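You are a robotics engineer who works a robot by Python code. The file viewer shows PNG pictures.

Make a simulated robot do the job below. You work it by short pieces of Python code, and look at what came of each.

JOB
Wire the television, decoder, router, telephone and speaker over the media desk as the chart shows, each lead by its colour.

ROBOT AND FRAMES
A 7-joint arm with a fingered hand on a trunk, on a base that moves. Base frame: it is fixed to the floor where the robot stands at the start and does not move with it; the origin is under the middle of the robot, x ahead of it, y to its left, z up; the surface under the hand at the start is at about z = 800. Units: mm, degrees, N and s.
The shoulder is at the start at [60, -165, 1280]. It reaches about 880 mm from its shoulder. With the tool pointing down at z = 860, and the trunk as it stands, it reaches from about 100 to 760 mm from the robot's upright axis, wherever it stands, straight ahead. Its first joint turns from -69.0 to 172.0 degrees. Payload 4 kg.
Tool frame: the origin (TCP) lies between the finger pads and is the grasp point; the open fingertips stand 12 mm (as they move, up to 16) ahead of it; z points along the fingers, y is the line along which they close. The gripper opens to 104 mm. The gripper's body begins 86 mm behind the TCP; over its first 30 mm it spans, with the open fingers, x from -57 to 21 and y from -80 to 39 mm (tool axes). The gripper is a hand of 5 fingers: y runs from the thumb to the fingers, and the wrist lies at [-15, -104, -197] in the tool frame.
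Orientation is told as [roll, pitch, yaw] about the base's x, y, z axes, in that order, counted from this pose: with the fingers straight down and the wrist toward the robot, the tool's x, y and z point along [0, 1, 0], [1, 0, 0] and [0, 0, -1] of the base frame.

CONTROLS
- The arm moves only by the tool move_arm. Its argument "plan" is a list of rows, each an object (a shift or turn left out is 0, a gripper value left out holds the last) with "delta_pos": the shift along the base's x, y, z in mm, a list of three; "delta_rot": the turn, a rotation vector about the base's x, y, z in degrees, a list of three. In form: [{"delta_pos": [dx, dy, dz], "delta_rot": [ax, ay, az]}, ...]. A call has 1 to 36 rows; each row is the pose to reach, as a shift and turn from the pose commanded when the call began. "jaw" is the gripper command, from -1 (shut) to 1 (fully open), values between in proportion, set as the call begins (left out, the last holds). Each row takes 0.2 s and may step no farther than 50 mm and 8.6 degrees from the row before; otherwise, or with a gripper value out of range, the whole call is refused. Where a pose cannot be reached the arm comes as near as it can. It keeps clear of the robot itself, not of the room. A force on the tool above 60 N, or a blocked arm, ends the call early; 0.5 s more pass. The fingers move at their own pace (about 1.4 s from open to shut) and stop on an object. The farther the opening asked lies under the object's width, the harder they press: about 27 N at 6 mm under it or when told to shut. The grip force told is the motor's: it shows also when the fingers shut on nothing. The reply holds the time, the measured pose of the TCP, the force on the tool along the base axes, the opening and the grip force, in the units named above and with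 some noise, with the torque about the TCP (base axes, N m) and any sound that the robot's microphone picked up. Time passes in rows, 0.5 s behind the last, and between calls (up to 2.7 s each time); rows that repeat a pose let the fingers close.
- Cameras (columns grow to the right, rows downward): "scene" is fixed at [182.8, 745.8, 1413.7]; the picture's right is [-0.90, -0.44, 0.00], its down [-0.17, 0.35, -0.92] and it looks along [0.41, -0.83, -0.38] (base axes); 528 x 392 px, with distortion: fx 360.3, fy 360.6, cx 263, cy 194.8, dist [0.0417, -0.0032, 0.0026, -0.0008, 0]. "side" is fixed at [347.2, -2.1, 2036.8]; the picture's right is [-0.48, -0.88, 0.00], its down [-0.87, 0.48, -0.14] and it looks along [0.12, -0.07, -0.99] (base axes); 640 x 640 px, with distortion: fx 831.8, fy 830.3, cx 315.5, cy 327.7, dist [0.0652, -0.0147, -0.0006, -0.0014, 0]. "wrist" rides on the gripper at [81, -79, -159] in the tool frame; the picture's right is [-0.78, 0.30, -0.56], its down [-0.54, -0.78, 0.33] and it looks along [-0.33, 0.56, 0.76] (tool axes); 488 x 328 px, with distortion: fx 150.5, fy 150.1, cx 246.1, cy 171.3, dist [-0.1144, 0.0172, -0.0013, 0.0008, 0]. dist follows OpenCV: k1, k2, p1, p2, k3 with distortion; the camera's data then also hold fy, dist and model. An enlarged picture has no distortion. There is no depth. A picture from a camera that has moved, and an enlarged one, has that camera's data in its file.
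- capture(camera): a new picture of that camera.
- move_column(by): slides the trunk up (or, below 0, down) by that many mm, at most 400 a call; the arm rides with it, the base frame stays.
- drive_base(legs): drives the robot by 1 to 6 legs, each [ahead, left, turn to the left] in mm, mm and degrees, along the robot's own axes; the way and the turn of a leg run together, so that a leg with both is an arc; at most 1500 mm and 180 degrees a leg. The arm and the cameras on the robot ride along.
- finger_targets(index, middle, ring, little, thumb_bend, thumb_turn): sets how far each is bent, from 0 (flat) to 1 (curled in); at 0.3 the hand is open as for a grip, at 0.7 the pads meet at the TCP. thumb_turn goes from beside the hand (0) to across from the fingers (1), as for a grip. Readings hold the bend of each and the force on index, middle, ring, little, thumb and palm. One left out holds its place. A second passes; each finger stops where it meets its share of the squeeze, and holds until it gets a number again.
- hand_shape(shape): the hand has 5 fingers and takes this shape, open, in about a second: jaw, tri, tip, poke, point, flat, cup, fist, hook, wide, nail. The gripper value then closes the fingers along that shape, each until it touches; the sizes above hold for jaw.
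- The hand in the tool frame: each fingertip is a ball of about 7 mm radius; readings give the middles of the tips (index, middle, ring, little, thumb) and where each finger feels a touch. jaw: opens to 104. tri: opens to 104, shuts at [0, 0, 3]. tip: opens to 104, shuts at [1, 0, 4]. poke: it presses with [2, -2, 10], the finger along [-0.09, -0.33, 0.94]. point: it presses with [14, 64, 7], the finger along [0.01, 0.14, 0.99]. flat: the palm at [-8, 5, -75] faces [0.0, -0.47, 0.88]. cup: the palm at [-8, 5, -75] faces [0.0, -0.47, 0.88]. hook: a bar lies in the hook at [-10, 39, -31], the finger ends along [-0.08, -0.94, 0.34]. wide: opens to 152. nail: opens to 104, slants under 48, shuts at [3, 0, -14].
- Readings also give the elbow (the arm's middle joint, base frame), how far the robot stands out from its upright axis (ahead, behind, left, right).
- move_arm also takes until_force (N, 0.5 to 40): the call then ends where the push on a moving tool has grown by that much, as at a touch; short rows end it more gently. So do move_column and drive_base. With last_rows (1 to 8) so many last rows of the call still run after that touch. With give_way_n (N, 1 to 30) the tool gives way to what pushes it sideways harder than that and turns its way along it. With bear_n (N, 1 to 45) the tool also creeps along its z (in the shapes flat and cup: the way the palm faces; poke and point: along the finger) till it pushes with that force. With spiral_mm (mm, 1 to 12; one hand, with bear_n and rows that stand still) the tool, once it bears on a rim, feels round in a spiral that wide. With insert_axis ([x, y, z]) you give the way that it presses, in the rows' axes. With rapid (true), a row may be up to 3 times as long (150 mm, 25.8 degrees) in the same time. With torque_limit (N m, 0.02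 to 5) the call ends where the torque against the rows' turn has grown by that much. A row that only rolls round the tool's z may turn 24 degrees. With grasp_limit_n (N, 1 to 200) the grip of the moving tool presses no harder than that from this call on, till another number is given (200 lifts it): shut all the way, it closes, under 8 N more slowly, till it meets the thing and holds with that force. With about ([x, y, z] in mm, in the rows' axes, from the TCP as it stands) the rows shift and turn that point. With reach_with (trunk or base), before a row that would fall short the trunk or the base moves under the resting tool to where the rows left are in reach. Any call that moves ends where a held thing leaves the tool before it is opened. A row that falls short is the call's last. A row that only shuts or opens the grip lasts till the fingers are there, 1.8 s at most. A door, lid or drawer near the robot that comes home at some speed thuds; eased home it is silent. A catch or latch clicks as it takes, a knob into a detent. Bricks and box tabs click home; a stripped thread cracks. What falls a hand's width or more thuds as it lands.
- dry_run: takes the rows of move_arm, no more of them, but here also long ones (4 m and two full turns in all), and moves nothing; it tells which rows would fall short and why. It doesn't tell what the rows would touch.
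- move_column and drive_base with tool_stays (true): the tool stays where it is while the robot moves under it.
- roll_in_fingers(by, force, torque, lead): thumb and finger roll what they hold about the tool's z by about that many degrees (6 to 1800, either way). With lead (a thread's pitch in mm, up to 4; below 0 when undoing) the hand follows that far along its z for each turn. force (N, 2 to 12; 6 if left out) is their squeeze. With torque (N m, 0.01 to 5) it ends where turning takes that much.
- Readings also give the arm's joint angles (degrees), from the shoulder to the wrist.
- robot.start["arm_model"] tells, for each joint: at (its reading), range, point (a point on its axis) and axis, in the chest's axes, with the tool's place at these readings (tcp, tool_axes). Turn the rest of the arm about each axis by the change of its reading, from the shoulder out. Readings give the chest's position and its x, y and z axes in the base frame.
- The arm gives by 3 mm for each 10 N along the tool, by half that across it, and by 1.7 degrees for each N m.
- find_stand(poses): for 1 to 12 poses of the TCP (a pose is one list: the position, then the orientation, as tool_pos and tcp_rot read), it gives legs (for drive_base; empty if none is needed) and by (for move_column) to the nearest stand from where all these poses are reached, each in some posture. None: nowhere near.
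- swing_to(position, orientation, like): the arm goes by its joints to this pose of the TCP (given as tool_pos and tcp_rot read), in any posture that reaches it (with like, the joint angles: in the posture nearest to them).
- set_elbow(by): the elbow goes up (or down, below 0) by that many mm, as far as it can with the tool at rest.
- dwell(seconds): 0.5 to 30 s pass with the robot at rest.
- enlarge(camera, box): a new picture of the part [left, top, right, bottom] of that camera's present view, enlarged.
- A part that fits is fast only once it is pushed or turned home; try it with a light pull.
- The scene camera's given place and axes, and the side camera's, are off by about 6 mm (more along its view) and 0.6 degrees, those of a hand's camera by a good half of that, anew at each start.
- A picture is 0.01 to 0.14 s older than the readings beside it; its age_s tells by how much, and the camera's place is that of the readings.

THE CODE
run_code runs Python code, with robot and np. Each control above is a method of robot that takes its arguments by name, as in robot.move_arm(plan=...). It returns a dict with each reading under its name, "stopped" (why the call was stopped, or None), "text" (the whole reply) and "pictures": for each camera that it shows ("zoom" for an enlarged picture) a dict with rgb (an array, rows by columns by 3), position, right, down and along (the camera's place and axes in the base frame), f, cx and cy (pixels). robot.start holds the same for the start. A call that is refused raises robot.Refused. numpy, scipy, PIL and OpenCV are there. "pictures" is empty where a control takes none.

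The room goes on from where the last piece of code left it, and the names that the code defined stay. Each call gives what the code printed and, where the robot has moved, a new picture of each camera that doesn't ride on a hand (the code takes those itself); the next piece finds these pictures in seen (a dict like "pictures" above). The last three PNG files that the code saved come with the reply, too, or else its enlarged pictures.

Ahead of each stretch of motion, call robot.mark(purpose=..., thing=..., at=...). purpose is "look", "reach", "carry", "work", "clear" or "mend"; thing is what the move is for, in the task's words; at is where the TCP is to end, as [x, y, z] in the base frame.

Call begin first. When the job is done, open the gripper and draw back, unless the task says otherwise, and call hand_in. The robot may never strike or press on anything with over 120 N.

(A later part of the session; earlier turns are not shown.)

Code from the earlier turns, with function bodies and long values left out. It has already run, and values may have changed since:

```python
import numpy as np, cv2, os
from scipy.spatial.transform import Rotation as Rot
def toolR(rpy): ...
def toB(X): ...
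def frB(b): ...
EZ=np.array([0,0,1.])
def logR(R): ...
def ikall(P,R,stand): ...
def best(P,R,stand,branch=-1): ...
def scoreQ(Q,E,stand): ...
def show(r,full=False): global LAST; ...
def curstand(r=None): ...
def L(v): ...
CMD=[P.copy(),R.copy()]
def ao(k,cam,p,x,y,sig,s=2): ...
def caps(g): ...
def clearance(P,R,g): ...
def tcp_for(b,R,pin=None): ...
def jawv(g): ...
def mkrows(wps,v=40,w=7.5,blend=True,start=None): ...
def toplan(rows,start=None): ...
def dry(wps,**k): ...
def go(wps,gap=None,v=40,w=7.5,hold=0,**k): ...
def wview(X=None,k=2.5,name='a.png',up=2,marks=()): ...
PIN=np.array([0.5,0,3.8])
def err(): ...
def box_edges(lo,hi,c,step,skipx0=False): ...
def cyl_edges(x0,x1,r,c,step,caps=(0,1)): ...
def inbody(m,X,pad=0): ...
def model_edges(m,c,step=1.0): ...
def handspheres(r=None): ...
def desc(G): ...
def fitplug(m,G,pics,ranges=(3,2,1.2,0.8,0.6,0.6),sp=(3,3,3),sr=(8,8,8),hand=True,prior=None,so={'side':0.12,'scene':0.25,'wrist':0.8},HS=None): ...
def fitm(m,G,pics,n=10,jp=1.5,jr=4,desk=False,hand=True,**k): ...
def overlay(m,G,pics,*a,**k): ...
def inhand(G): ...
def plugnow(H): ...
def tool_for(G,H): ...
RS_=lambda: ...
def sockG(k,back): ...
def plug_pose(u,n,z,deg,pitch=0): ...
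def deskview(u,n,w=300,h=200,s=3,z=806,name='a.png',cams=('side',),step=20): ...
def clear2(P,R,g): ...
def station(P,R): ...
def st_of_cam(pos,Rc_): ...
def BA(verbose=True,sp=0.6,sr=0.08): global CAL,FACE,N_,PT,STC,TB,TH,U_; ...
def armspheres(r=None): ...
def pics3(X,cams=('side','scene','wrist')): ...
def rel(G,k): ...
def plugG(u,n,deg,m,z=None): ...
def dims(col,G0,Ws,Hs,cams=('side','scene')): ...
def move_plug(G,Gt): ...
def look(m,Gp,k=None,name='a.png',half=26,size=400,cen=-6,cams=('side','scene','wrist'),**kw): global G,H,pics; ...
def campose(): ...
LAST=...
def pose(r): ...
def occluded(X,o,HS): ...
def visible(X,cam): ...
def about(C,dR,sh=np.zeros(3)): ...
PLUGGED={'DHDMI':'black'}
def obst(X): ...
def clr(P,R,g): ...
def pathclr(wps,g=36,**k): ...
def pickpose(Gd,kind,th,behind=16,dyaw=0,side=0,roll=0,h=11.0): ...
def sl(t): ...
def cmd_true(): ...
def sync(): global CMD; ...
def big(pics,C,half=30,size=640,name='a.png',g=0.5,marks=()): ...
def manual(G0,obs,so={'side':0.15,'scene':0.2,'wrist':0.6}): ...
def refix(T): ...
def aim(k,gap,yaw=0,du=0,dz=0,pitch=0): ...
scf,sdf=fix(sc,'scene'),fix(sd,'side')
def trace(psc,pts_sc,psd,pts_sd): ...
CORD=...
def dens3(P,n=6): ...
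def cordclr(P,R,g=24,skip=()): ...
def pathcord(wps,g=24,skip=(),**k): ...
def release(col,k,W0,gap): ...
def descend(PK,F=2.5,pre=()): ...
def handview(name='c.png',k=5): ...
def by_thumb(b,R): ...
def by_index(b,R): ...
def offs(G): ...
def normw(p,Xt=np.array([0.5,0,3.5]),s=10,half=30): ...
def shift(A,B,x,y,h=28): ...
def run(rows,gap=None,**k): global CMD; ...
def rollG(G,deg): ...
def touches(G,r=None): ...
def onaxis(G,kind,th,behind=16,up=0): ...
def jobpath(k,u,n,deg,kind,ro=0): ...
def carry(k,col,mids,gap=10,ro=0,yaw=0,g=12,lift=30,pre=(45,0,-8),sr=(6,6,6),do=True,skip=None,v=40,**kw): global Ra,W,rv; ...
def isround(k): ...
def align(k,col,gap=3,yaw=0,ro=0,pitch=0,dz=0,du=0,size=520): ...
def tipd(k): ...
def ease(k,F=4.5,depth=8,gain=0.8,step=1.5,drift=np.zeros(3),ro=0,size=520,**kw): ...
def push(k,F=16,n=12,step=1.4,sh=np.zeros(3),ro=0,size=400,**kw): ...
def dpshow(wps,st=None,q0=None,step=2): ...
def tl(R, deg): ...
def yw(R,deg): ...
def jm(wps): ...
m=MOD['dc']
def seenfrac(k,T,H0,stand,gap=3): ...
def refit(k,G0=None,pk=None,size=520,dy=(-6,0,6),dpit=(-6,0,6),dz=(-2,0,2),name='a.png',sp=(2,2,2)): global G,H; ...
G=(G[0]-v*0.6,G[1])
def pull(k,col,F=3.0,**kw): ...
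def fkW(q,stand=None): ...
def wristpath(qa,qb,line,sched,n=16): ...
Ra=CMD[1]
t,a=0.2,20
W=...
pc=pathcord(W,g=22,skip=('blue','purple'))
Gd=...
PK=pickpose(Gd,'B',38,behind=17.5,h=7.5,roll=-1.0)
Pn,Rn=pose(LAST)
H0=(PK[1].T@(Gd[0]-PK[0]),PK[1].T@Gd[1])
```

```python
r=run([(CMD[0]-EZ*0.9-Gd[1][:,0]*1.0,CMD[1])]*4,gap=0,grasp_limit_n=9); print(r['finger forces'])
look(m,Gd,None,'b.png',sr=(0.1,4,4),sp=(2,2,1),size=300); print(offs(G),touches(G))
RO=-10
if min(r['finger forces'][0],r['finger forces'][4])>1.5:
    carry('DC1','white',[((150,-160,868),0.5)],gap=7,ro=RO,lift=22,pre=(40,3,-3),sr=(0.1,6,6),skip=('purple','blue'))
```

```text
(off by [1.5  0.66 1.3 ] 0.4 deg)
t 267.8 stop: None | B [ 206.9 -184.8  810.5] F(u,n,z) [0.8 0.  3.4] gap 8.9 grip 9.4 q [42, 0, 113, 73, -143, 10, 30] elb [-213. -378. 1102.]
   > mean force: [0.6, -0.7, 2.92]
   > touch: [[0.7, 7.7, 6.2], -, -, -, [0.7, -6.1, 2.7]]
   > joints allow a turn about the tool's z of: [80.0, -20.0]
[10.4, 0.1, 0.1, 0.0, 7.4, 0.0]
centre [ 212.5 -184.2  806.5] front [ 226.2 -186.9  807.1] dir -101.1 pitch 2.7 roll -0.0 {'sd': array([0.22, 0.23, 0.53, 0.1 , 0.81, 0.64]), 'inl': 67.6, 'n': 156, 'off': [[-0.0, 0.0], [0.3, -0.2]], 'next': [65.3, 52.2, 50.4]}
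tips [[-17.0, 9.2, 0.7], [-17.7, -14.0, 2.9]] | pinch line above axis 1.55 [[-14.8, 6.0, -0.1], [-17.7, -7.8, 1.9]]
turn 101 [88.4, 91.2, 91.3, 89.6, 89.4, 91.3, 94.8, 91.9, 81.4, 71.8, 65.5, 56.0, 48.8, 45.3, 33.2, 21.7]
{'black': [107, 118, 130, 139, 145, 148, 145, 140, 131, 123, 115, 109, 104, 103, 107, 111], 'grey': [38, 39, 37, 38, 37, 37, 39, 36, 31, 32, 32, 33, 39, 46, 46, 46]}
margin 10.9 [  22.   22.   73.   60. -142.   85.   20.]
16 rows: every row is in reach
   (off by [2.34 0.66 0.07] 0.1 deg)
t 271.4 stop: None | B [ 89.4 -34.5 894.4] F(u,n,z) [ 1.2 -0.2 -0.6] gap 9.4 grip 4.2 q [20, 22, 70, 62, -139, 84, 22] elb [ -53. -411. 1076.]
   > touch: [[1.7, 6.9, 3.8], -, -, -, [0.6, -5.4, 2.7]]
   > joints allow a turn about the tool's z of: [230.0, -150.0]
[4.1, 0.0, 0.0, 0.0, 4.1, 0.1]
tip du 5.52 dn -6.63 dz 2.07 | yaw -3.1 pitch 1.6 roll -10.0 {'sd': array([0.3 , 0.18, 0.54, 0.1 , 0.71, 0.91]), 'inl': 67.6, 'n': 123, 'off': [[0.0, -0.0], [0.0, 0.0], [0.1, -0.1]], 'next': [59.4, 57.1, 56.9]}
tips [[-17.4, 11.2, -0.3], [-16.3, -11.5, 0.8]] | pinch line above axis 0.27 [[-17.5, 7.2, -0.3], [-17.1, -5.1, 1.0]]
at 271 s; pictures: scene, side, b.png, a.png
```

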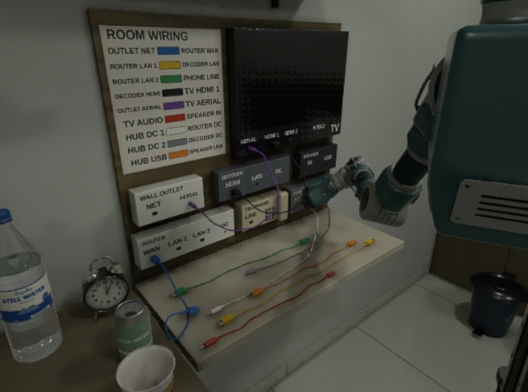

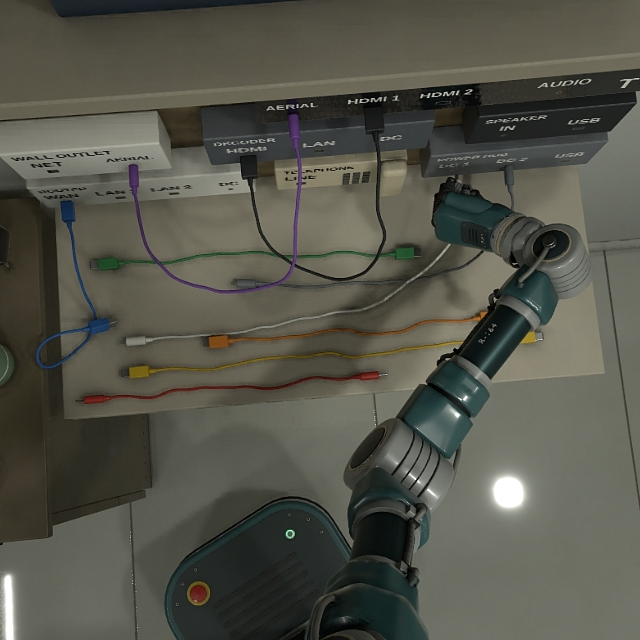

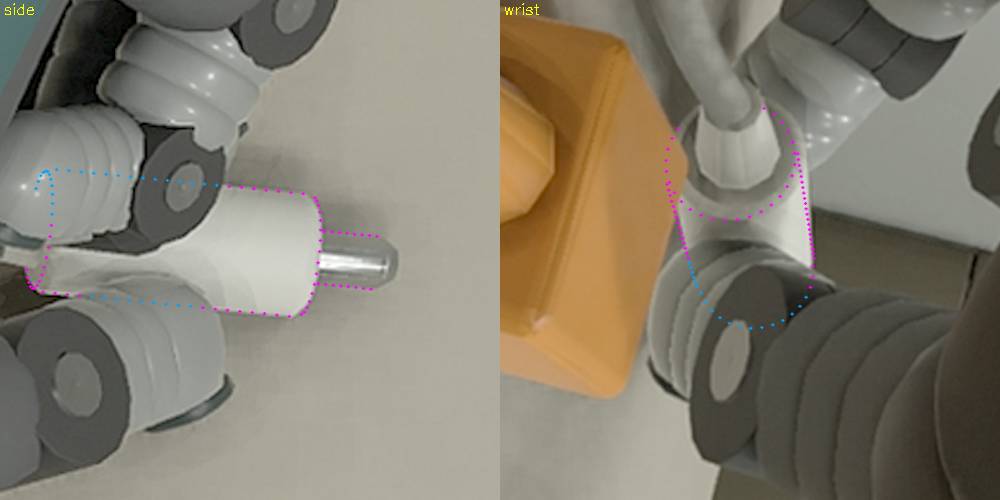

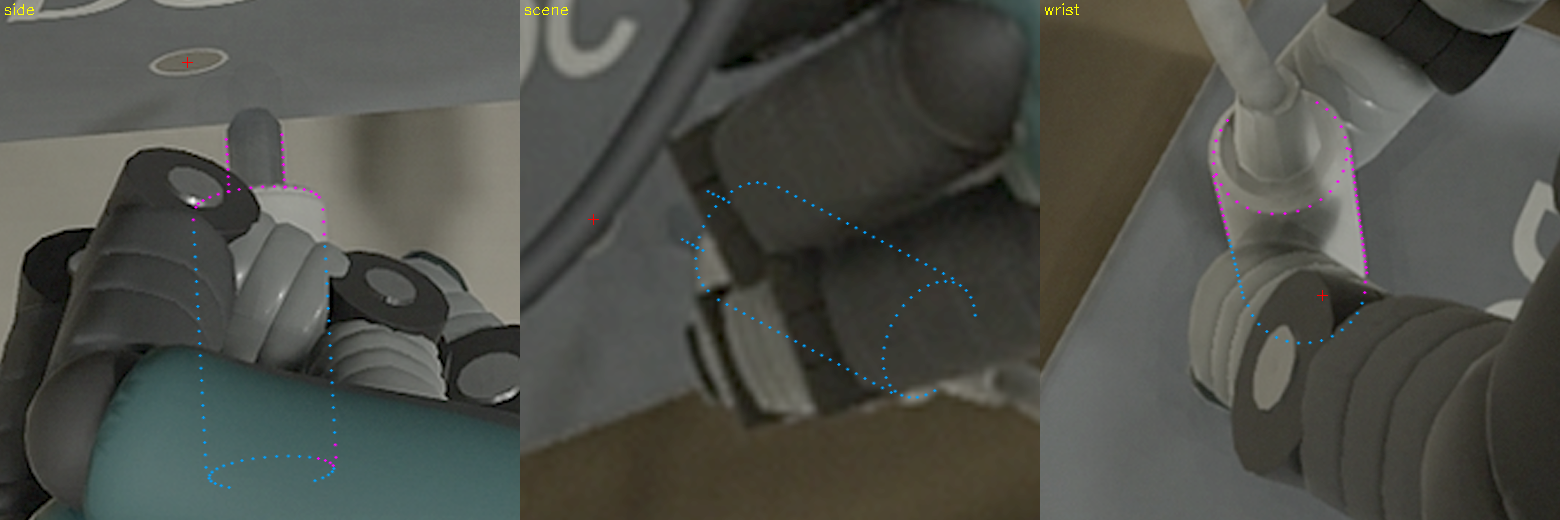

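```python
align('DC1','white',2.2,ro=RO)
```

```text
(off by [ 2.25  0.33 -0.23] 0.4 deg)
t 272.2 stop: None | B [ 85.3 -30.4 892.8] F(u,n,z) [ 0.4 -0.2 -0.6] gap 9.0 grip 3.8 q [21, 25, 68, 58, -140, 85, 22] elb [ -42. -403. 1082.]
   > touch: [[1.3, 7.1, 4.4], -, -, -, [1.1, -5.7, 3.1]]
   > joints allow a turn about the tool's z of: [220.0, -150.0]
tip du -0.27 dn -3.68 dz -1.46 | yaw -0.1 pitch 0.3 roll -10.0 {'sd': array([0.34, 0.21, 0.52, 0.1 , 0.74, 1.12]), 'inl': 67.1, 'n': 108, 'off': [[-0.0, 0.0], [0.0, 0.0], [-0.1, 0.0]], 'next': [66.3, 65.7, 60.1]}
tips [[-16.2, 12.0, 2.0], [-15.2, -11.9, 2.0]] | pinch line above axis 2.01 [[-15.6, 7.0, 0.8], [-15.9, -5.9, 1.6]]
at 272 s; pictures: scene, side, a.png
```

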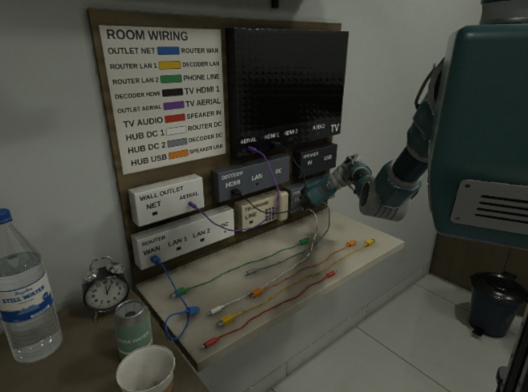

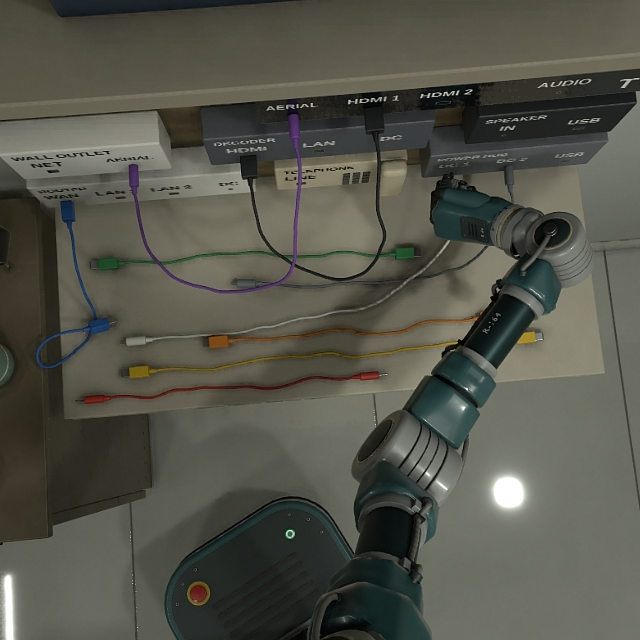

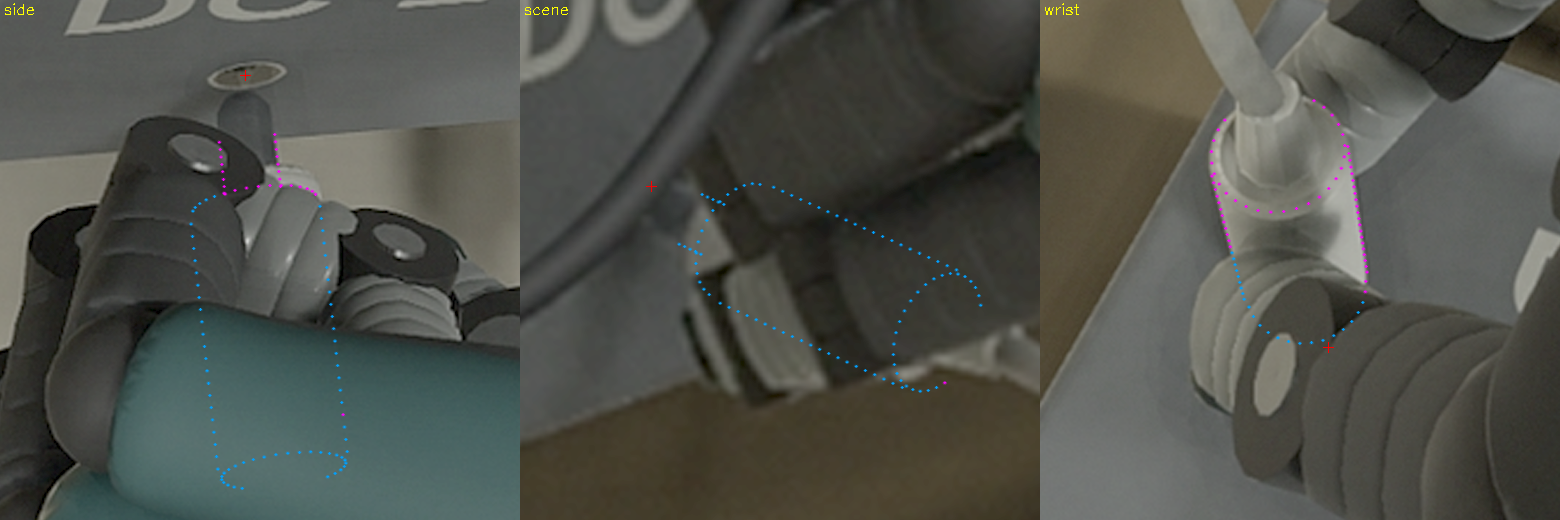

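```python
refit('DC1',G0=(G[0]+N_*1.8+EZ*0.5,G[1]),dy=(0,),dpit=(-2,0,2),dz=(-1,0,1),sp=(0.7,1,1))
```

```text
tip du -0.08 dn -1.52 dz -1.14 | yaw -2.4 pitch 2.2 roll -9.9 63.0 114
tip du -0.09 dn -1.55 dz -1.08 | yaw -2.4 pitch 2.2 roll -9.9 61.8 114
tip du -0.20 dn -1.62 dz -1.77 | yaw -0.4 pitch 0.2 roll -10.0 59.5 112
tip du -0.18 dn -1.62 dz -1.73 | yaw -0.4 pitch 0.3 roll -10.0 59.5 112
tips [[-18.9, 11.0, 2.4], [-16.7, -12.9, 2.4]] | pinch line above axis 2.42 [[-18.1, 6.0, 1.2], [-17.8, -6.9, 2.0]]
at 272 s; pictures: a.png
```

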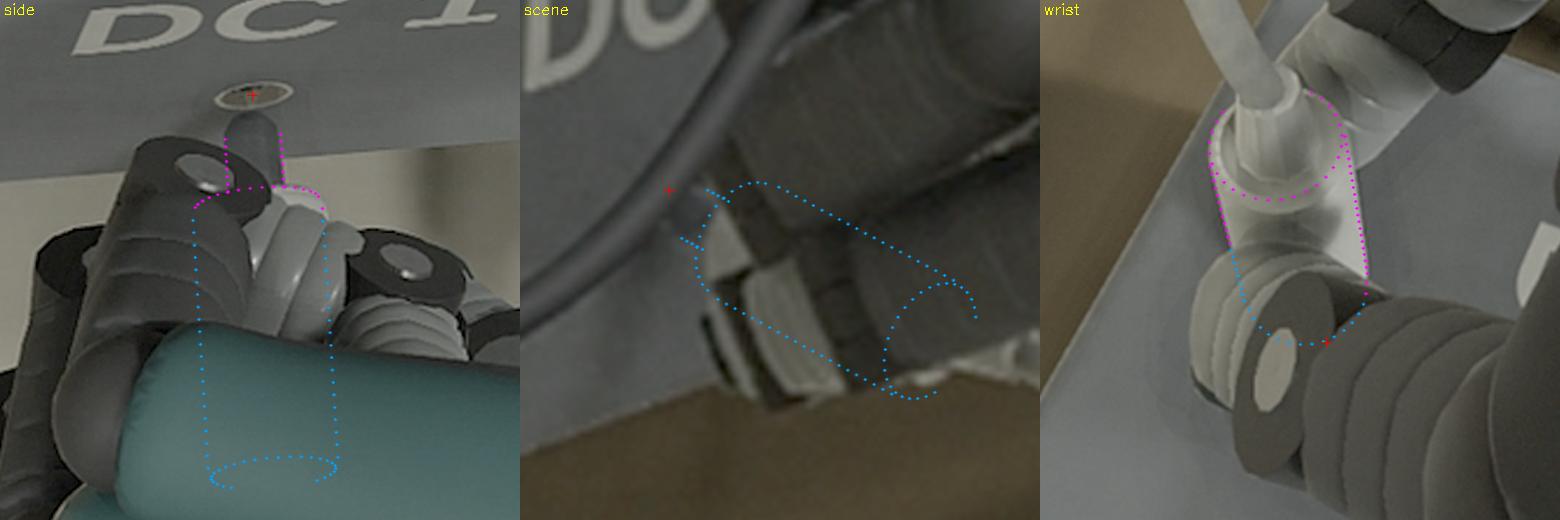

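```python
G=rollG(aim('DC1',1.55,yaw=-0.8,pitch=0.8,dz=-1.4,du=-0.15),RO); H=inhand(G)
ease('DC1',F=5,depth=7,gain=1.0,grasp_limit_n=12)
```

```text
(resynced, off by 2.8 mm 0.4 deg)
t 274.1 stop: stopped in row 6: the force on the tool changed by as much as was asked; the commanded pose now lies on the row's line, as far along as the tool got | B [ 85.2 -22.9 892.9] F(u,n,z) [ 0.8 -2.1  0.2] gap 8.2 grip 11.7 q [22, 25, 68, 56, -140, 84, 22] elb [ -42. -402. 1085.]
   > touch: [[1.1, 6.8, 3.6], -, -, -, [1.6, -6.0, 2.8]]
   > joints allow a turn about the tool's z of: [230.0, -150.0]
   > stopped in row 6: the force on the tool changed by as much as was asked; the commanded pose now lies on the row's line, as far along as the tool got
[11.3, 0.0, 0.0, 0.0, 11.1, 0.0]
tip du -0.07 dn 3.67 dz 0.24 | yaw -1.9 pitch 4.4 roll -9.9 {'sd': array([0.36, 0.24, 0.47, 0.1 , 0.82, 1.02]), 'inl': 53.3, 'n': 95, 'off': [[0.0, -0.0], [-0.0, 0.0], [0.2, -0.1]], 'next': [52.6, 52.3, 44.8]}
tips [[-16.2, 10.3, 0.8], [-16.7, -11.4, 2.5]] | pinch line above axis 1.58 [[-16.2, 6.2, 1.6], [-16.0, -6.7, 1.5]]
at 274 s; pictures: scene, side, a.png
```

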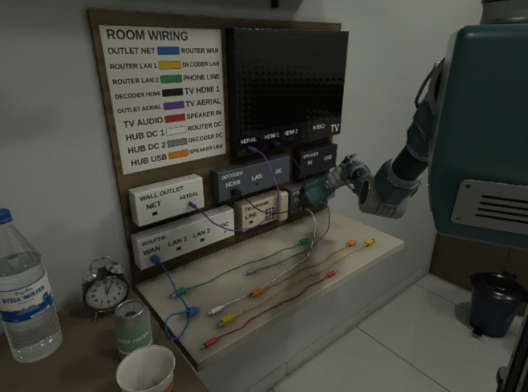

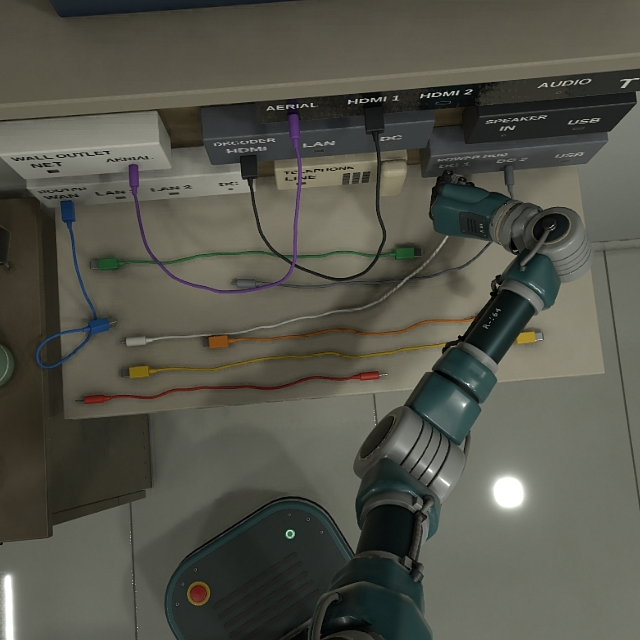

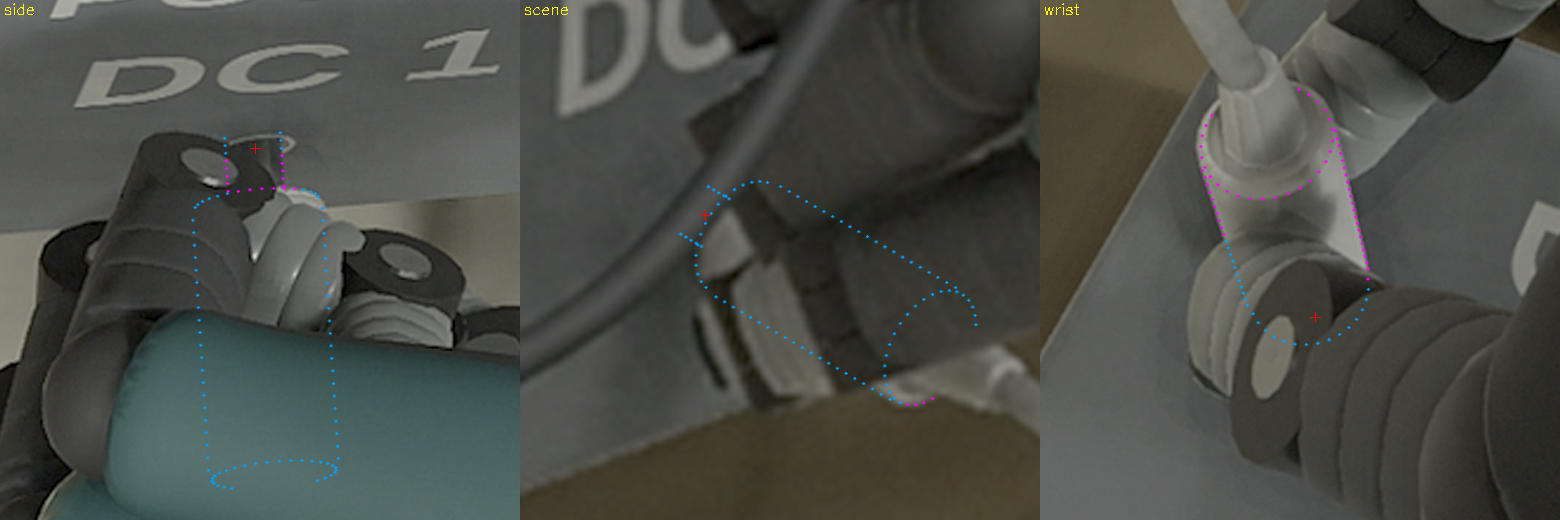

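```python
P,R=CMD; sh=EZ*2.2+U_*0.5
r=run([(P+sh*0.8+N_*0.5,R)]+[(P+sh*(1+0.03*i)+N_*(0.5+2.0*i),R) for i in range(1,8)],until_force=15,grasp_limit_n=17); print(r['finger forces'])
look(m,rollG(aim('DC1',-8.7),RO) if 'snap' in r['text'] else plugnow(H),'DC1','a.png',sr=(0.1,4,4),sp=(1.5,0.8,0.8),size=400); print(offs(G),touches(G))
```

```text
(off by [ 1.78 -6.77 -2.49] 0.7 deg)
t 276.0 stop: None | B [ 85.6 -15.2 894.6] F(u,n,z) [ -1.8 -12.9  -1.5] gap 8.3 grip 17.1 q [23, 27, 67, 53, -140, 84, 22] elb [ -35. -393. 1094.]
   > touch: [[0.5, 7.6, 3.8], -, -, -, [2.5, -5.4, 3.0]]
   > joints allow a turn about the tool's z of: [360.0, -150.0]
   > heard: snap
[17.7, 0.0, 0.1, 0.1, 16.2, 0.0]
tip du -0.16 dn 8.97 dz 0.57 | yaw -0.9 pitch 0.0 roll -10.0 {'sd': array([0.56, 0.69, 0.46, 0.1 , 0.82, 1.54]), 'inl': 52.0, 'n': 79, 'off': [[0.0, 0.0], [-0.0, 0.0], [0.4, 0.1]], 'next': [51.6, 51.6, 51.6]}
tips [[-13.9, 9.8, 1.0], [-14.6, -11.3, 1.9]] | pinch line above axis 1.41 [[-13.2, 7.0, 1.4], [-14.3, -6.0, 0.2]]
at 276 s; pictures: scene, side, a.png
```

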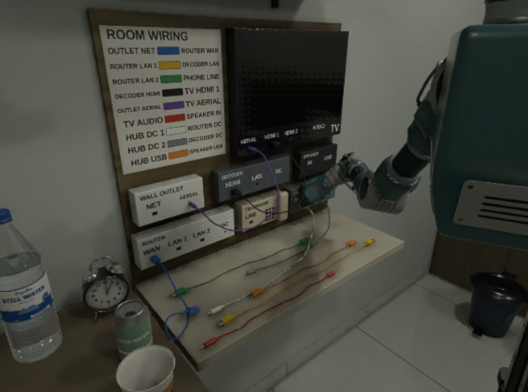

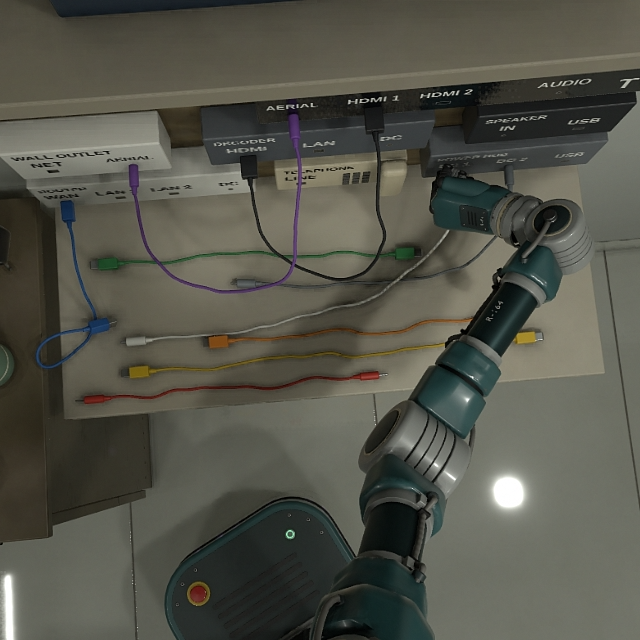

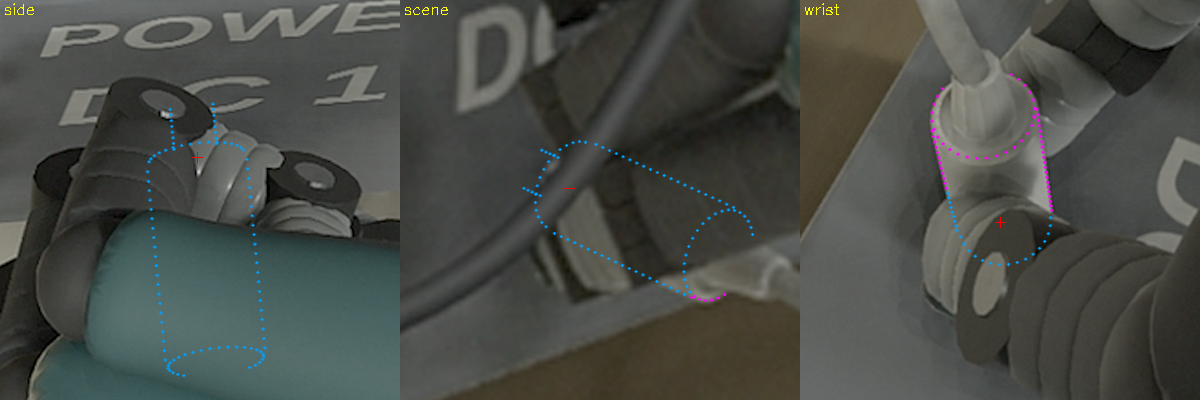

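```python
r=pull('DC1','white',grasp_limit_n=12); PLUGGED['DC1']='white'
look(m,rollG(aim('DC1',-8.7),RO),'DC1','a.png',sr=(0.1,2,2),sp=(1.5,0.8,0.8),size=300)
Pn=pose(LAST)[0]
W0=[(Pn-N_*28+EZ*22,CMD[1]),(frB([100,-150,945]),CMD[1])]
if tipd('DC1')[1]>7 and dry(W0):
    robot.mark(purpose='clear',thing='white plug in hub DC 1',at=L(W0[-1][0]))
    r=run([tuple(CMD)]*2+mkrows(W0,v=22),gap=22); sync()
Gp=aim('DC1',-9); pk=pics3(Gp[0],('side','scene')); G1,info=fitm(m,Gp,pk,sr=(0.1,2,2),sp=(2,.5,.5)); print(rel(G1,'DC1'),info); overlay(m,G1,pk,'b.png',half=26,size=400,cen=-10)
Gd=plugG(-222.6,-120.2,84,m); pk=pics3(Gd[0]-Gd[1][:,0]*10,('side','scene')); Gd,info=fitm(m,Gd,pk,desk=True,jp=2,jr=4,n=10); print(desc(Gd),info['inl'])
```

```text
(off by [ 1.51  1.66 -1.55] 0.2 deg)
t 277.7 stop: None | B [ 86.6 -19.2 893.8] F(u,n,z) [-1.2  4.3  0.3] gap 7.4 grip 12.1 q [22, 26, 67, 55, -139, 84, 22] elb [ -39. -400. 1089.]
   > touch: [[0.4, 6.8, 4.9], -, -, -, [-1.5, -5.2, 4.1]]
   > joints allow a turn about the tool's z of: [360.0, -150.0]
tip du -0.09 dn 9.02 dz 0.78 | yaw 2.5 pitch 1.0 roll -10.0 {'sd': array([0.37, 0.4 , 0.49, 0.1 , 0.86, 1.19]), 'inl': 45.5, 'n': 75, 'off': [[0.0, -0.0], [0.0, 0.0], [0.2, 0.1]], 'next': [45.1, 45.0, 45.0]}
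6 rows: every row is in reach
   (off by [ 0.45 -3.17 -0.8 ] 0.2 deg)
t 281.9 stop: None | B [ 100.5 -153.2  944.2] F(u,n,z) [0.4 0.9 0.2] gap 24.4 grip 0.1 q [3, 16, 73, 88, -126, 98, 33] elb [ -41. -510. 1039.]
   > joints allow a turn about the tool's z of: [220.0, -150.0]
tip du -0.04 dn 8.75 dz -0.02 | yaw 2.2 pitch 0.6 roll -0.0 {'sd': array([0.2 , 0.19, 0.31, 0.1 , 0.69, 0.58]), 'inl': 104.3, 'n': 201, 'off': [[0.0, 0.0], [-0.1, 0.0]], 'next': [102.8, 102.8, 102.5]}
centre [-222.6 -120.3  806.4] front [-236.5 -118.9  806.4] dir 84.1 pitch -0.2 roll 0.0 84.1
at 282 s; pictures: scene, side, a.png, b.png
```

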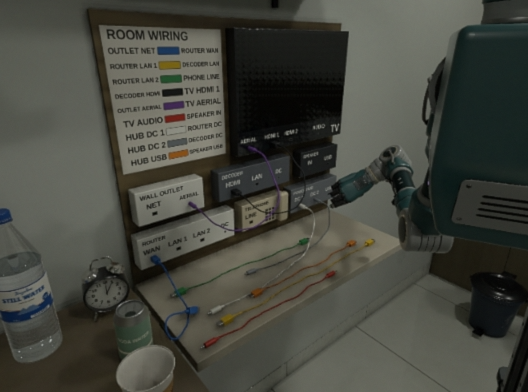

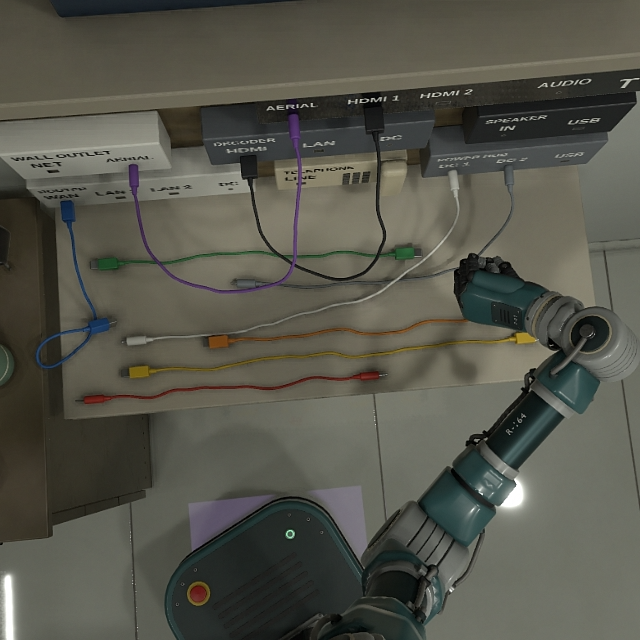

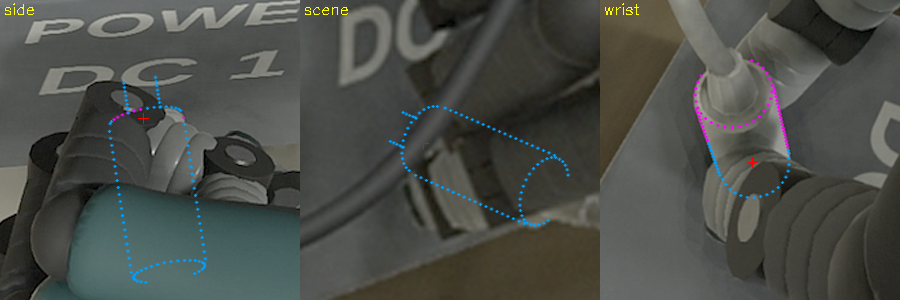

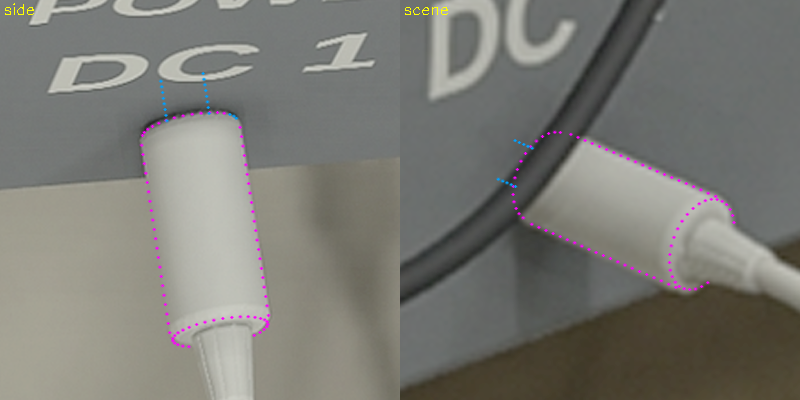

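```python
CORD['white']=trace(scf,[(303,206),(313,214),(314,232),(304,253),(288,272),(270,288),(245,298),(222,309)],sdf,[(455,192),(455,220),(440,245),(410,275),(370,300),(320,318),(250,328),(200,338),(150,341)]); print(CORD['white'].round())
PK=pickpose(Gd,'A',53,behind=17,h=8.5,roll=1.0); st=curstand(); qn=np.array(LAST['joint angles'])
for b in ([-215,-215,885],[-180,-230,900],[-120,-250,930]):
  Pt=frB(b); Q,E=ikall(Pt,PK[1],st); Qd=np.degrees(Q); sc_=scoreQ(Q,E,st); sel=np.where((Qd[:,5]<0)&(np.abs(Qd[:,2]-15)<40)&(sc_>10))[0]; print(b,cordclr(Pt,PK[1]))
  for i in sel[::max(1,len(sel)//4)]:
    qs=[qn+(Qd[i]-qn)*t for t in np.linspace(0,1,17)]; Ts=[fkW(q) for q in qs]
    print(' ',i,Qd[i].round(),round(sc_[i]),'clr',min(clr(P,R,22)[0] for P,R,_ in Ts[1:]),'low',min(clr(P,R,22)[2] for P,R,_ in Ts),'cord',{k:min(cordclr(P,R)[k][0] for P,R,_ in Ts) for k in ('black','purple','white')},[toB(P).round().astype(int).tolist() for P,R,_ in Ts[3:-1:4]])
```

```text
[[  84.  -29.  895.]
 [  82.  -74.  882.]
 [  53. -107.  836.]
 [ -56. -169.  827.]
 [-134. -182.  799.]
 [-205. -184.  778.]
 [-300. -195.  798.]
 [-372. -194.  800.]]
[-215, -215, 885] {'black': (48, 3), 'purple': (40, 9), 'blue': (238, 2), 'grey': (96, 2), 'white': (86, 2)}
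  39 [-19.  59. -24. 110.  -7. -27. 116.] 34 clr -7.4 low 84.7 cord {'black': -7, 'purple': -14, 'white': 83} [[25, -54, 1059], [-124, -28, 1136], [-227, -68, 1093], [-234, -170, 932]]
  43 [-25.  47.  -9. 110.  11. -28.  87.] 34 clr -3.9 low 84.7 cord {'black': -7, 'purple': -9, 'white': 83} [[32, -64, 1056], [-86, -36, 1142], [-168, -54, 1102], [-213, -160, 933]]
  47 [-26.  34.   1. 110.  25. -32.  61.] 34 clr -8.5 low 84.7 cord {'black': -13, 'purple': 6, 'white': 83} [[35, -70, 1055], [-51, -41, 1148], [-108, -45, 1100], [-192, -155, 926]]
  51 [-25.  22.  10. 110.  33. -38.  40.] 34 clr -8.3 low 84.7 cord {'black': -13, 'purple': 27, 'white': 83} [[38, -72, 1053], [-14, -45, 1146], [-51, -45, 1083], [-175, -156, 916]]
[-180, -230, 900] {'black': (42, 3), 'purple': (57, 9), 'blue': (278, 2), 'grey': (114, 2), 'white': (98, 2)}
  39 [-29.  67. -20. 114. -17. -25. 132.] 30 clr -8.7 low 99.0 cord {'black': -8, 'purple': -13, 'white': 83} [[45, -61, 1056], [-101, -38, 1124], [-207, -89, 1080], [-204, -191, 941]]
  43 [-35.  55.  -5. 114.   6. -24.  98.] 30 clr -3.9 low 99.0 cord {'black': -13, 'purple': -9, 'white': 83} [[47, -72, 1055], [-71, -49, 1136], [-157, -77, 1101], [-186, -180, 946]]
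  47 [-35.  42.   4. 114.  26. -27.  67.] 30 clr -3.8 low 99.0 cord {'black': -9, 'purple': 11, 'white': 83} [[45, -76, 1058], [-44, -54, 1153], [-102, -63, 1113], [-165, -171, 943]]
  51 [-32.  29.  12. 114.  37. -35.  44.] 30 clr -3.6 low 99.0 cord {'black': -9, 'purple': 39, 'white': 83} [[46, -78, 1060], [-9, -56, 1159], [-43, -58, 1105], [-146, -170, 934]]
  55 [-29.  16.  20. 114.  42. -44.  27.] 27 clr 34.3 low 99.0 cord {'black': -5, 'purple': 56, 'white': 83} [[50, -78, 1059], [28, -60, 1155], [11, -65, 1081], [-131, -174, 922]]
[-120, -250, 930] {'black': (55, 0), 'purple': (95, 0), 'blue': (347, 2), 'grey': (145, 2), 'white': (116, 2)}
  55 [-55.  57.  13. 118.  11. -16.  96.] 11 clr 19.7 low 99.0 cord {'black': -6, 'purple': 14, 'white': 83} [[76, -95, 1051], [-18, -81, 1133], [-94, -108, 1108], [-122, -203, 971]]
  59 [-50.  44.  18. 118.  40. -23.  57.] 16 clr 22.2 low 99.0 cord {'black': -8, 'purple': 56, 'white': 83} [[63, -92, 1065], [-5, -81, 1169], [-45, -88, 1136], [-102, -192, 970]]
  63 [-44.  32.  23. 118.  51. -33.  36.] 22 clr 38.6 low 99.0 cord {'black': 1, 'purple': 81, 'white': 83} [[62, -89, 1069], [27, -79, 1181], [12, -81, 1130], [-85, -190, 960]]
  67 [-37.  20.  29. 118.  54. -44.  22.] 26 clr 60.1 low 99.0 cord {'black': 13, 'purple': 95, 'white': 83} [[65, -87, 1070], [64, -80, 1179], [65, -87, 1107], [-71, -194, 949]]
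at 282 s; pictures: none, as the robot has not moved
```

```python
CORD['white'][:,2]=np.maximum(CORD['white'][:,2],802); res=[]
for u in (-60,0,60,120):
 for n in (-230,-280):
  for z in (900,950):
   for dy in (0,-25):
    Pt=frB([u,n,z]); Rt=yw(PK[1],dy); Q,E=ikall(Pt,Rt,st)
    if not len(Q): continue
    Qd=np.degrees(Q); sc_=scoreQ(Q,E,st); sel=np.where((Qd[:,5]<-15)&(np.abs(Qd[:,2]-25)<45)&(sc_>12))[0]
    for i in sel[::3]:
        Ts=[fkW(qn+(Qd[i]-qn)*t) for t in np.linspace(0,1,11)]
        c=min(min(clr(P,R,22)[0],clr(P,R,22)[2],*[cordclr(P,R)[k][0] for k in ('black','purple')]) for P,R,_ in Ts)
        ln=sum(np.linalg.norm(a[0]-b[0]) for a,b in zip(Ts[:-1],Ts[1:]))+np.linalg.norm(Pt-PK[0])
        res.append((round(c),round(ln),u,n,z,dy,Qd[i].round().tolist(),round(sc_[i])))
for r_ in sorted([x for x in res if x[0]>=50],key=lambda x:x[1])[:10]: print(r_)
```

```text
(55, 737, 0, -230, 900, -25, [-49.0, 29.0, 28.0, 110.0, 32.0, -24.0, 66.0], 17)
(54, 766, 0, -280, 900, -25, [-53.0, 20.0, 32.0, 114.0, 38.0, -24.0, 52.0], 13)
(72, 775, 0, -230, 950, -25, [-53.0, 31.0, 34.0, 117.0, 34.0, -30.0, 67.0], 13)
(62, 777, 0, -230, 900, -25, [-43.0, 21.0, 33.0, 110.0, 41.0, -30.0, 48.0], 23)
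(54, 780, -60, -280, 950, -25, [-48.0, 11.0, 33.0, 128.0, 29.0, -39.0, 54.0], 13)
(51, 787, -60, -230, 950, -25, [-37.0, 12.0, 35.0, 123.0, 31.0, -46.0, 50.0], 18)
(75, 813, 0, -230, 950, -25, [-46.0, 23.0, 38.0, 117.0, 41.0, -37.0, 52.0], 20)
(63, 814, 0, -280, 900, -25, [-47.0, 12.0, 37.0, 114.0, 47.0, -31.0, 36.0], 17)
(69, 816, 0, -230, 900, -25, [-38.0, 14.0, 39.0, 110.0, 45.0, -37.0, 35.0], 22)
(72, 825, 60, -230, 900, -25, [-52.0, 32.0, 34.0, 102.0, 55.0, -20.0, 45.0], 14)
at 282 s; pictures: none, as the robot has not moved
```

```python
R00=toolR([0,0,0])
def rpy(R): return Rot.from_matrix(R@R00.T).as_euler('xyz',degrees=True)
assert np.allclose(toolR(rpy(PK[1])),PK[1],atol=1e-6)
Pt=frB([0,-230,915]); Rt=yw(PK[1],-25)
robot.mark(purpose='reach',thing='grey plug, left end',at=L(PK[0]))
r=robot.swing_to(position=L(Pt),orientation=[float(x) for x in rpy(Rt)],like=[-43,21,34,112,41,-32,48]); show(r); sync()
Ra=CMD[1]; rv=logR(PK[1]@Ra.T)
W=[(frB([-130,-205,870]),sl(0.6)),(frB([-215,-150,845]),sl(0.97)),(PK[0]+EZ*20,PK[1])]
print(pathclr(W,g=21)); print(pathcord(W,g=21,skip=('blue','grey'))); print(cordclr(*PK)); dry(W)
H=(PK[1].T@(Gd[0]-PK[0]),PK[1].T@Gd[1])
for ro in (0,30,60,80):
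    T2=tool_for(rollG(aim('DDC',-9),ro),H); print(ro,clr(*T2,10),cordclr(*T2),round(best(*T2,curstand())[0]),seenfrac('DDC',tool_for(rollG(aim('DDC',3),ro),H),H,curstand()))
```

```text
t 286.8 stop: None | B [  -0.7 -230.   915. ] F(u,n,z) [-0.8  0.3  0.1] gap 24.4 grip 0.0 q [-43, 20, 35, 112, 41, -33, 48] elb [  79. -703. 1122.]
[166.0, 164.9, 161.9, 164.0, 152.0, 131.3, 108.6, 88.9, 78.9]
{'black': [93, 73, 55, 45, 36, 30, 29, 20, 15], 'purple': [177, 154, 133, 113, 88, 60, 33, 13, 2], 'white': [82, 62, 53, 49, 46, 40, 33, 38, 42]}
{'black': (28, 13), 'purple': (3, 14), 'blue': (217, 11), 'grey': (11, 6), 'white': (28, 10)}
9 rows: every row is in reach
0 (7.0, 2, 99.0) {'black': (-15, 13), 'purple': (18, 13), 'blue': (412, 13), 'grey': (194, 2), 'white': (132, 2)} 30 [[17, 12, 6], [-3, -6, 6]]
30 (7.0, 2, 99.0) {'black': (-1, 13), 'purple': (85, 13), 'blue': (441, 11), 'grey': (178, 3), 'white': (123, 1)} 35 [[14, 8, -10], [1, -3, 5]]
60 (7.0, 2, 99.0) {'black': (46, 13), 'purple': (137, 10), 'blue': (450, 11), 'grey': (159, 9), 'white': (107, 0)} 45 [[11, 5, -2], [5, 2, 6]]
80 (7.0, 2, 99.0) {'black': (74, 13), 'purple': (148, 11), 'blue': (450, 2), 'grey': (137, 9), 'white': (95, 0)} 60 [[11, 4, 1], [9, 6, 6]]
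at 287 s; pictures: scene, side
```

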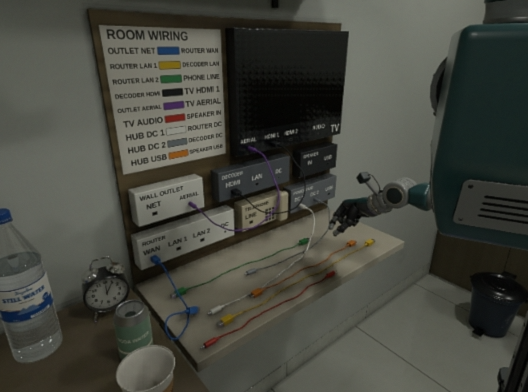

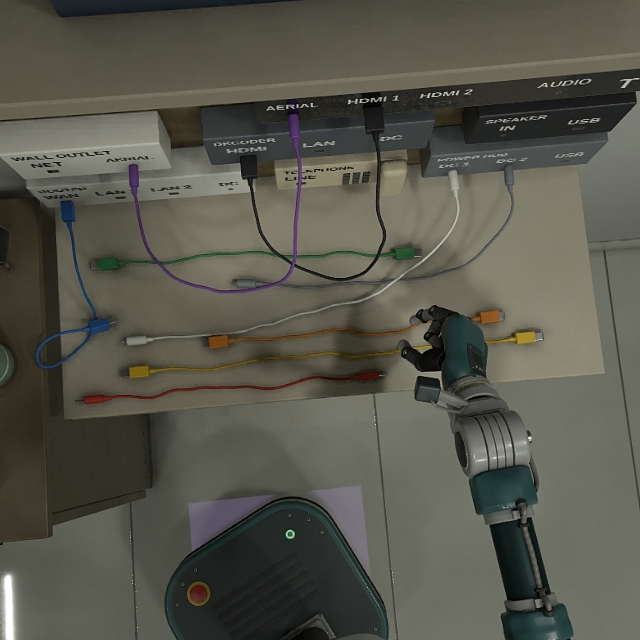

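```python
W=[(frB([-130,-210,865]),sl(0.6)),(frB([-215,-155,838]),sl(0.97)),(PK[0]+EZ*16,PK[1])]
print(pathcord(W,g=21,skip=('blue',)))
r=go(W,gap=20)
Gd,info=fitm(m,Gd,pics3(Gd[0]-Gd[1][:,0]*10),desk=True); print(desc(Gd),info['inl'],offs(Gd))
PK=pickpose(Gd,'A',53,behind=18,h=8.5,roll=1.5)
r=descend(PK,F=3); print(offs(Gd))
Pn,Rn=pose(LAST); print(((Pn+Rn@PIN-Gd[0])@Gd[1]).round(1))
wview(Gd[0]-Gd[1][:,0]*14,k=3,name='a.png')
H=(PK[1].T@(Gd[0]-PK[0]),PK[1].T@Gd[1])
carry('DDC','grey',[((-170,-185,850),0.08),((-55,-195,935),0.55)],gap=7,ro=75,lift=14,pre=(55,8,-15),do=False,skip=('grey','blue'),v=46)
```

```text
{'black': [94, 75, 59, 51, 42, 37, 35, 24, 18], 'purple': [177, 155, 135, 115, 90, 61, 34, 13, 2], 'grey': [115, 101, 87, 73, 58, 40, 22, 19, 22], 'white': [82, 61, 51, 45, 40, 33, 26, 34, 39]}
   (off by [0.11 0.88 0.87] 0.0 deg)
t 289.1 stop: None | B [-216.8 -120.   828.1] F(u,n,z) [0.5 0.6 0. ] gap 18.3 grip 0.1 q [-7, 27, 2, 85, 42, -30, 33] elb [  17. -528. 1060.]
   > joints allow a turn about the tool's z of: [170.0, -10.0]
centre [-222.5 -120.3  806.4] front [-236.4 -119.   806.4] dir 84.6 pitch -0.1 roll 0.0 125.1 tips [[-17.4, -17.6, 18.1], [-19.0, 17.7, 20.0]] | pinch line above axis 19.02
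t 290.7 stop: None | B [-215.1 -121.6  815.2] F(u,n,z) [-0.4  1.   0.3] gap 18.3 grip 0.1 q [-7, 28, 0, 83, 44, -29, 32] elb [  16. -523. 1060.]
   > joints allow a turn about the tool's z of: [160.0, -10.0]
   (resynced, off by 8.7 mm 0.5 deg)
t 292.3 stop: stopped in row 6: the force on the tool changed by as much as was asked; the commanded pose now lies on the row's line, as far along as the tool got | B [-216.6 -121.1  813.4] F(u,n,z) [-0.1  0.4  1.7] gap 18.3 grip 0.1 q [-7, 27, 0, 82, 44, -29, 31] elb [  15. -521. 1059.]
   > touch: [[-4.9, 18.8, 10.6], -, -, -, -]
   > joints allow a turn about the tool's z of: [160.0, -10.0]
   > stopped in row 6: the force on the tool changed by as much as was asked; the commanded pose now lies on the row's line, as far along as the tool got
[0.9, 0.1, 0.0, 0.0, 0.0, 0.1] [[-217.3, -104.2, 809.6], [-218.8, -139.5, 811.8]]
tips [[-17.6, -16.5, 3.2], [-19.4, 18.8, 5.5]] | pinch line above axis 4.27
[-17.3   0.3   4.3]
turn 108 [86.1, 120.1, 141.1, 146.1, 141.3, 140.1, 141.7, 142.5, 145.4, 142.8, 129.7, 114.1, 99.0, 82.2, 67.5, 49.8, 35.4, 23.8]
{'black': [19, 37, 37, 41, 43, 47, 54, 63, 60, 51, 33, 16, 15, 32, 53, 59, 67, 69], 'purple': [5, 40, 65, 73, 83, 98, 113, 117, 122, 122, 117, 115, 117, 125, 136, 146, 148, 146], 'white': [39, 29, 34, 37, 43, 49, 58, 69, 80, 88, 93, 98, 102, 97, 96, 98, 101, 102]}
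margin 38.0 [ -5.  39.  36.  83.  68. -74. 116.]
18 rows: every row is in reach
at 292 s; pictures: scene, side, a.png
```

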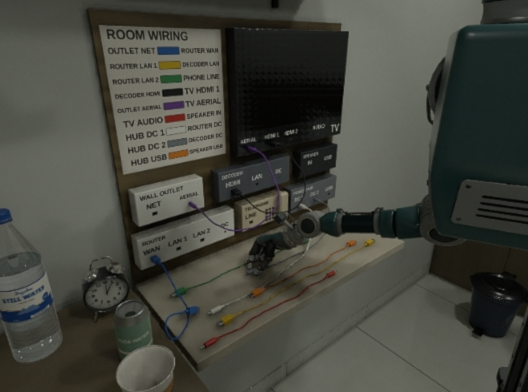

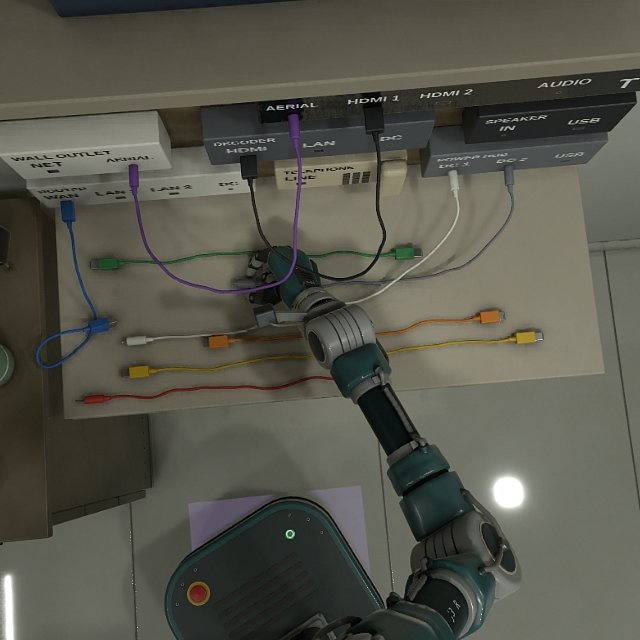

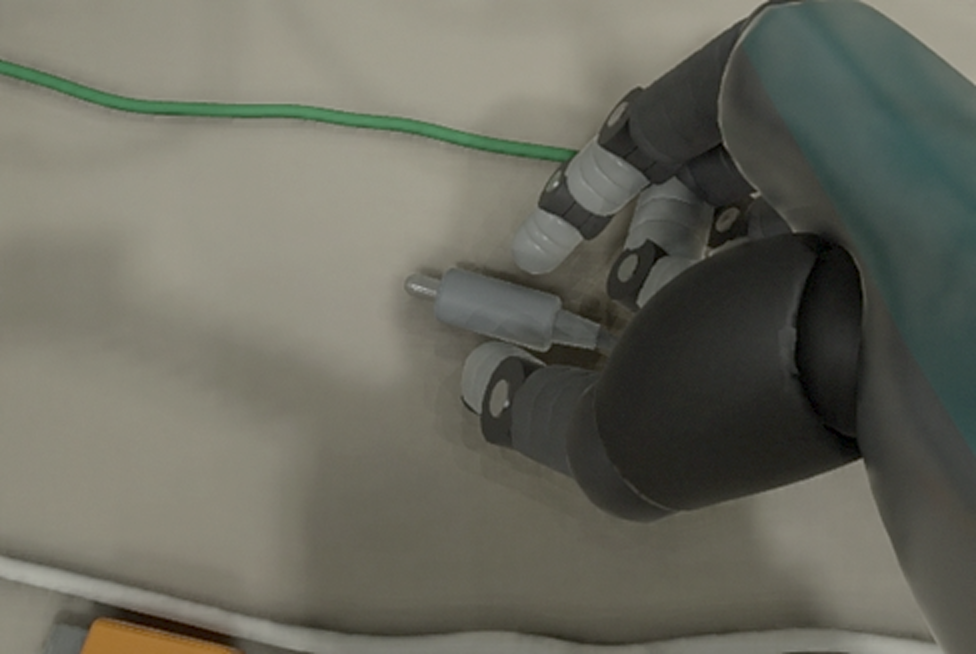

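```python
r=run([(CMD[0]-EZ*2.2,CMD[1])]*4,gap=0,grasp_limit_n=9); print(r['finger forces'])
look(m,Gd,None,'b.png',sr=(0.1,4,4),sp=(2,2,1),size=400); print(offs(G),touches(G))
```

```text
(off by [ 0.59 -1.05  0.9 ] 0.3 deg)
t 293.5 stop: None | B [-215.  -122.3  812.1] F(u,n,z) [ 1.  -0.4  4.1] gap 6.7 grip 9.4 q [-6, 28, 0, 82, 45, -28, 31] elb [  14. -521. 1058.]
   > mean force: [0.54, -0.17, 3.55]
   > touch: [[0.8, 6.3, 6.1], -, -, -, [0.4, -7.7, 4.4]]
   > joints allow a turn about the tool's z of: [160.0, -10.0]
[9.6, 0.0, 0.1, 0.0, 8.4, 0.0]
centre [-222.2 -120.9  806.5] front [-236.2 -119.6  806.4] dir 84.9 pitch -0.7 roll 0.0 {'sd': array([0.17, 0.2 , 0.35, 0.1 , 0.95, 0.52]), 'inl': 106.3, 'n': 272, 'off': [[-0.0, -0.0], [0.0, -0.0], [0.2, 0.2]], 'next': [106.0, 106.0, 105.9]}
tips [[-18.4, -9.4, 2.5], [-18.6, 13.1, 3.5]] | pinch line above axis 2.91 [[-17.0, -5.5, 1.0], [-18.3, 8.5, 2.4]]
at 293 s; pictures: scene, side, b.png
```

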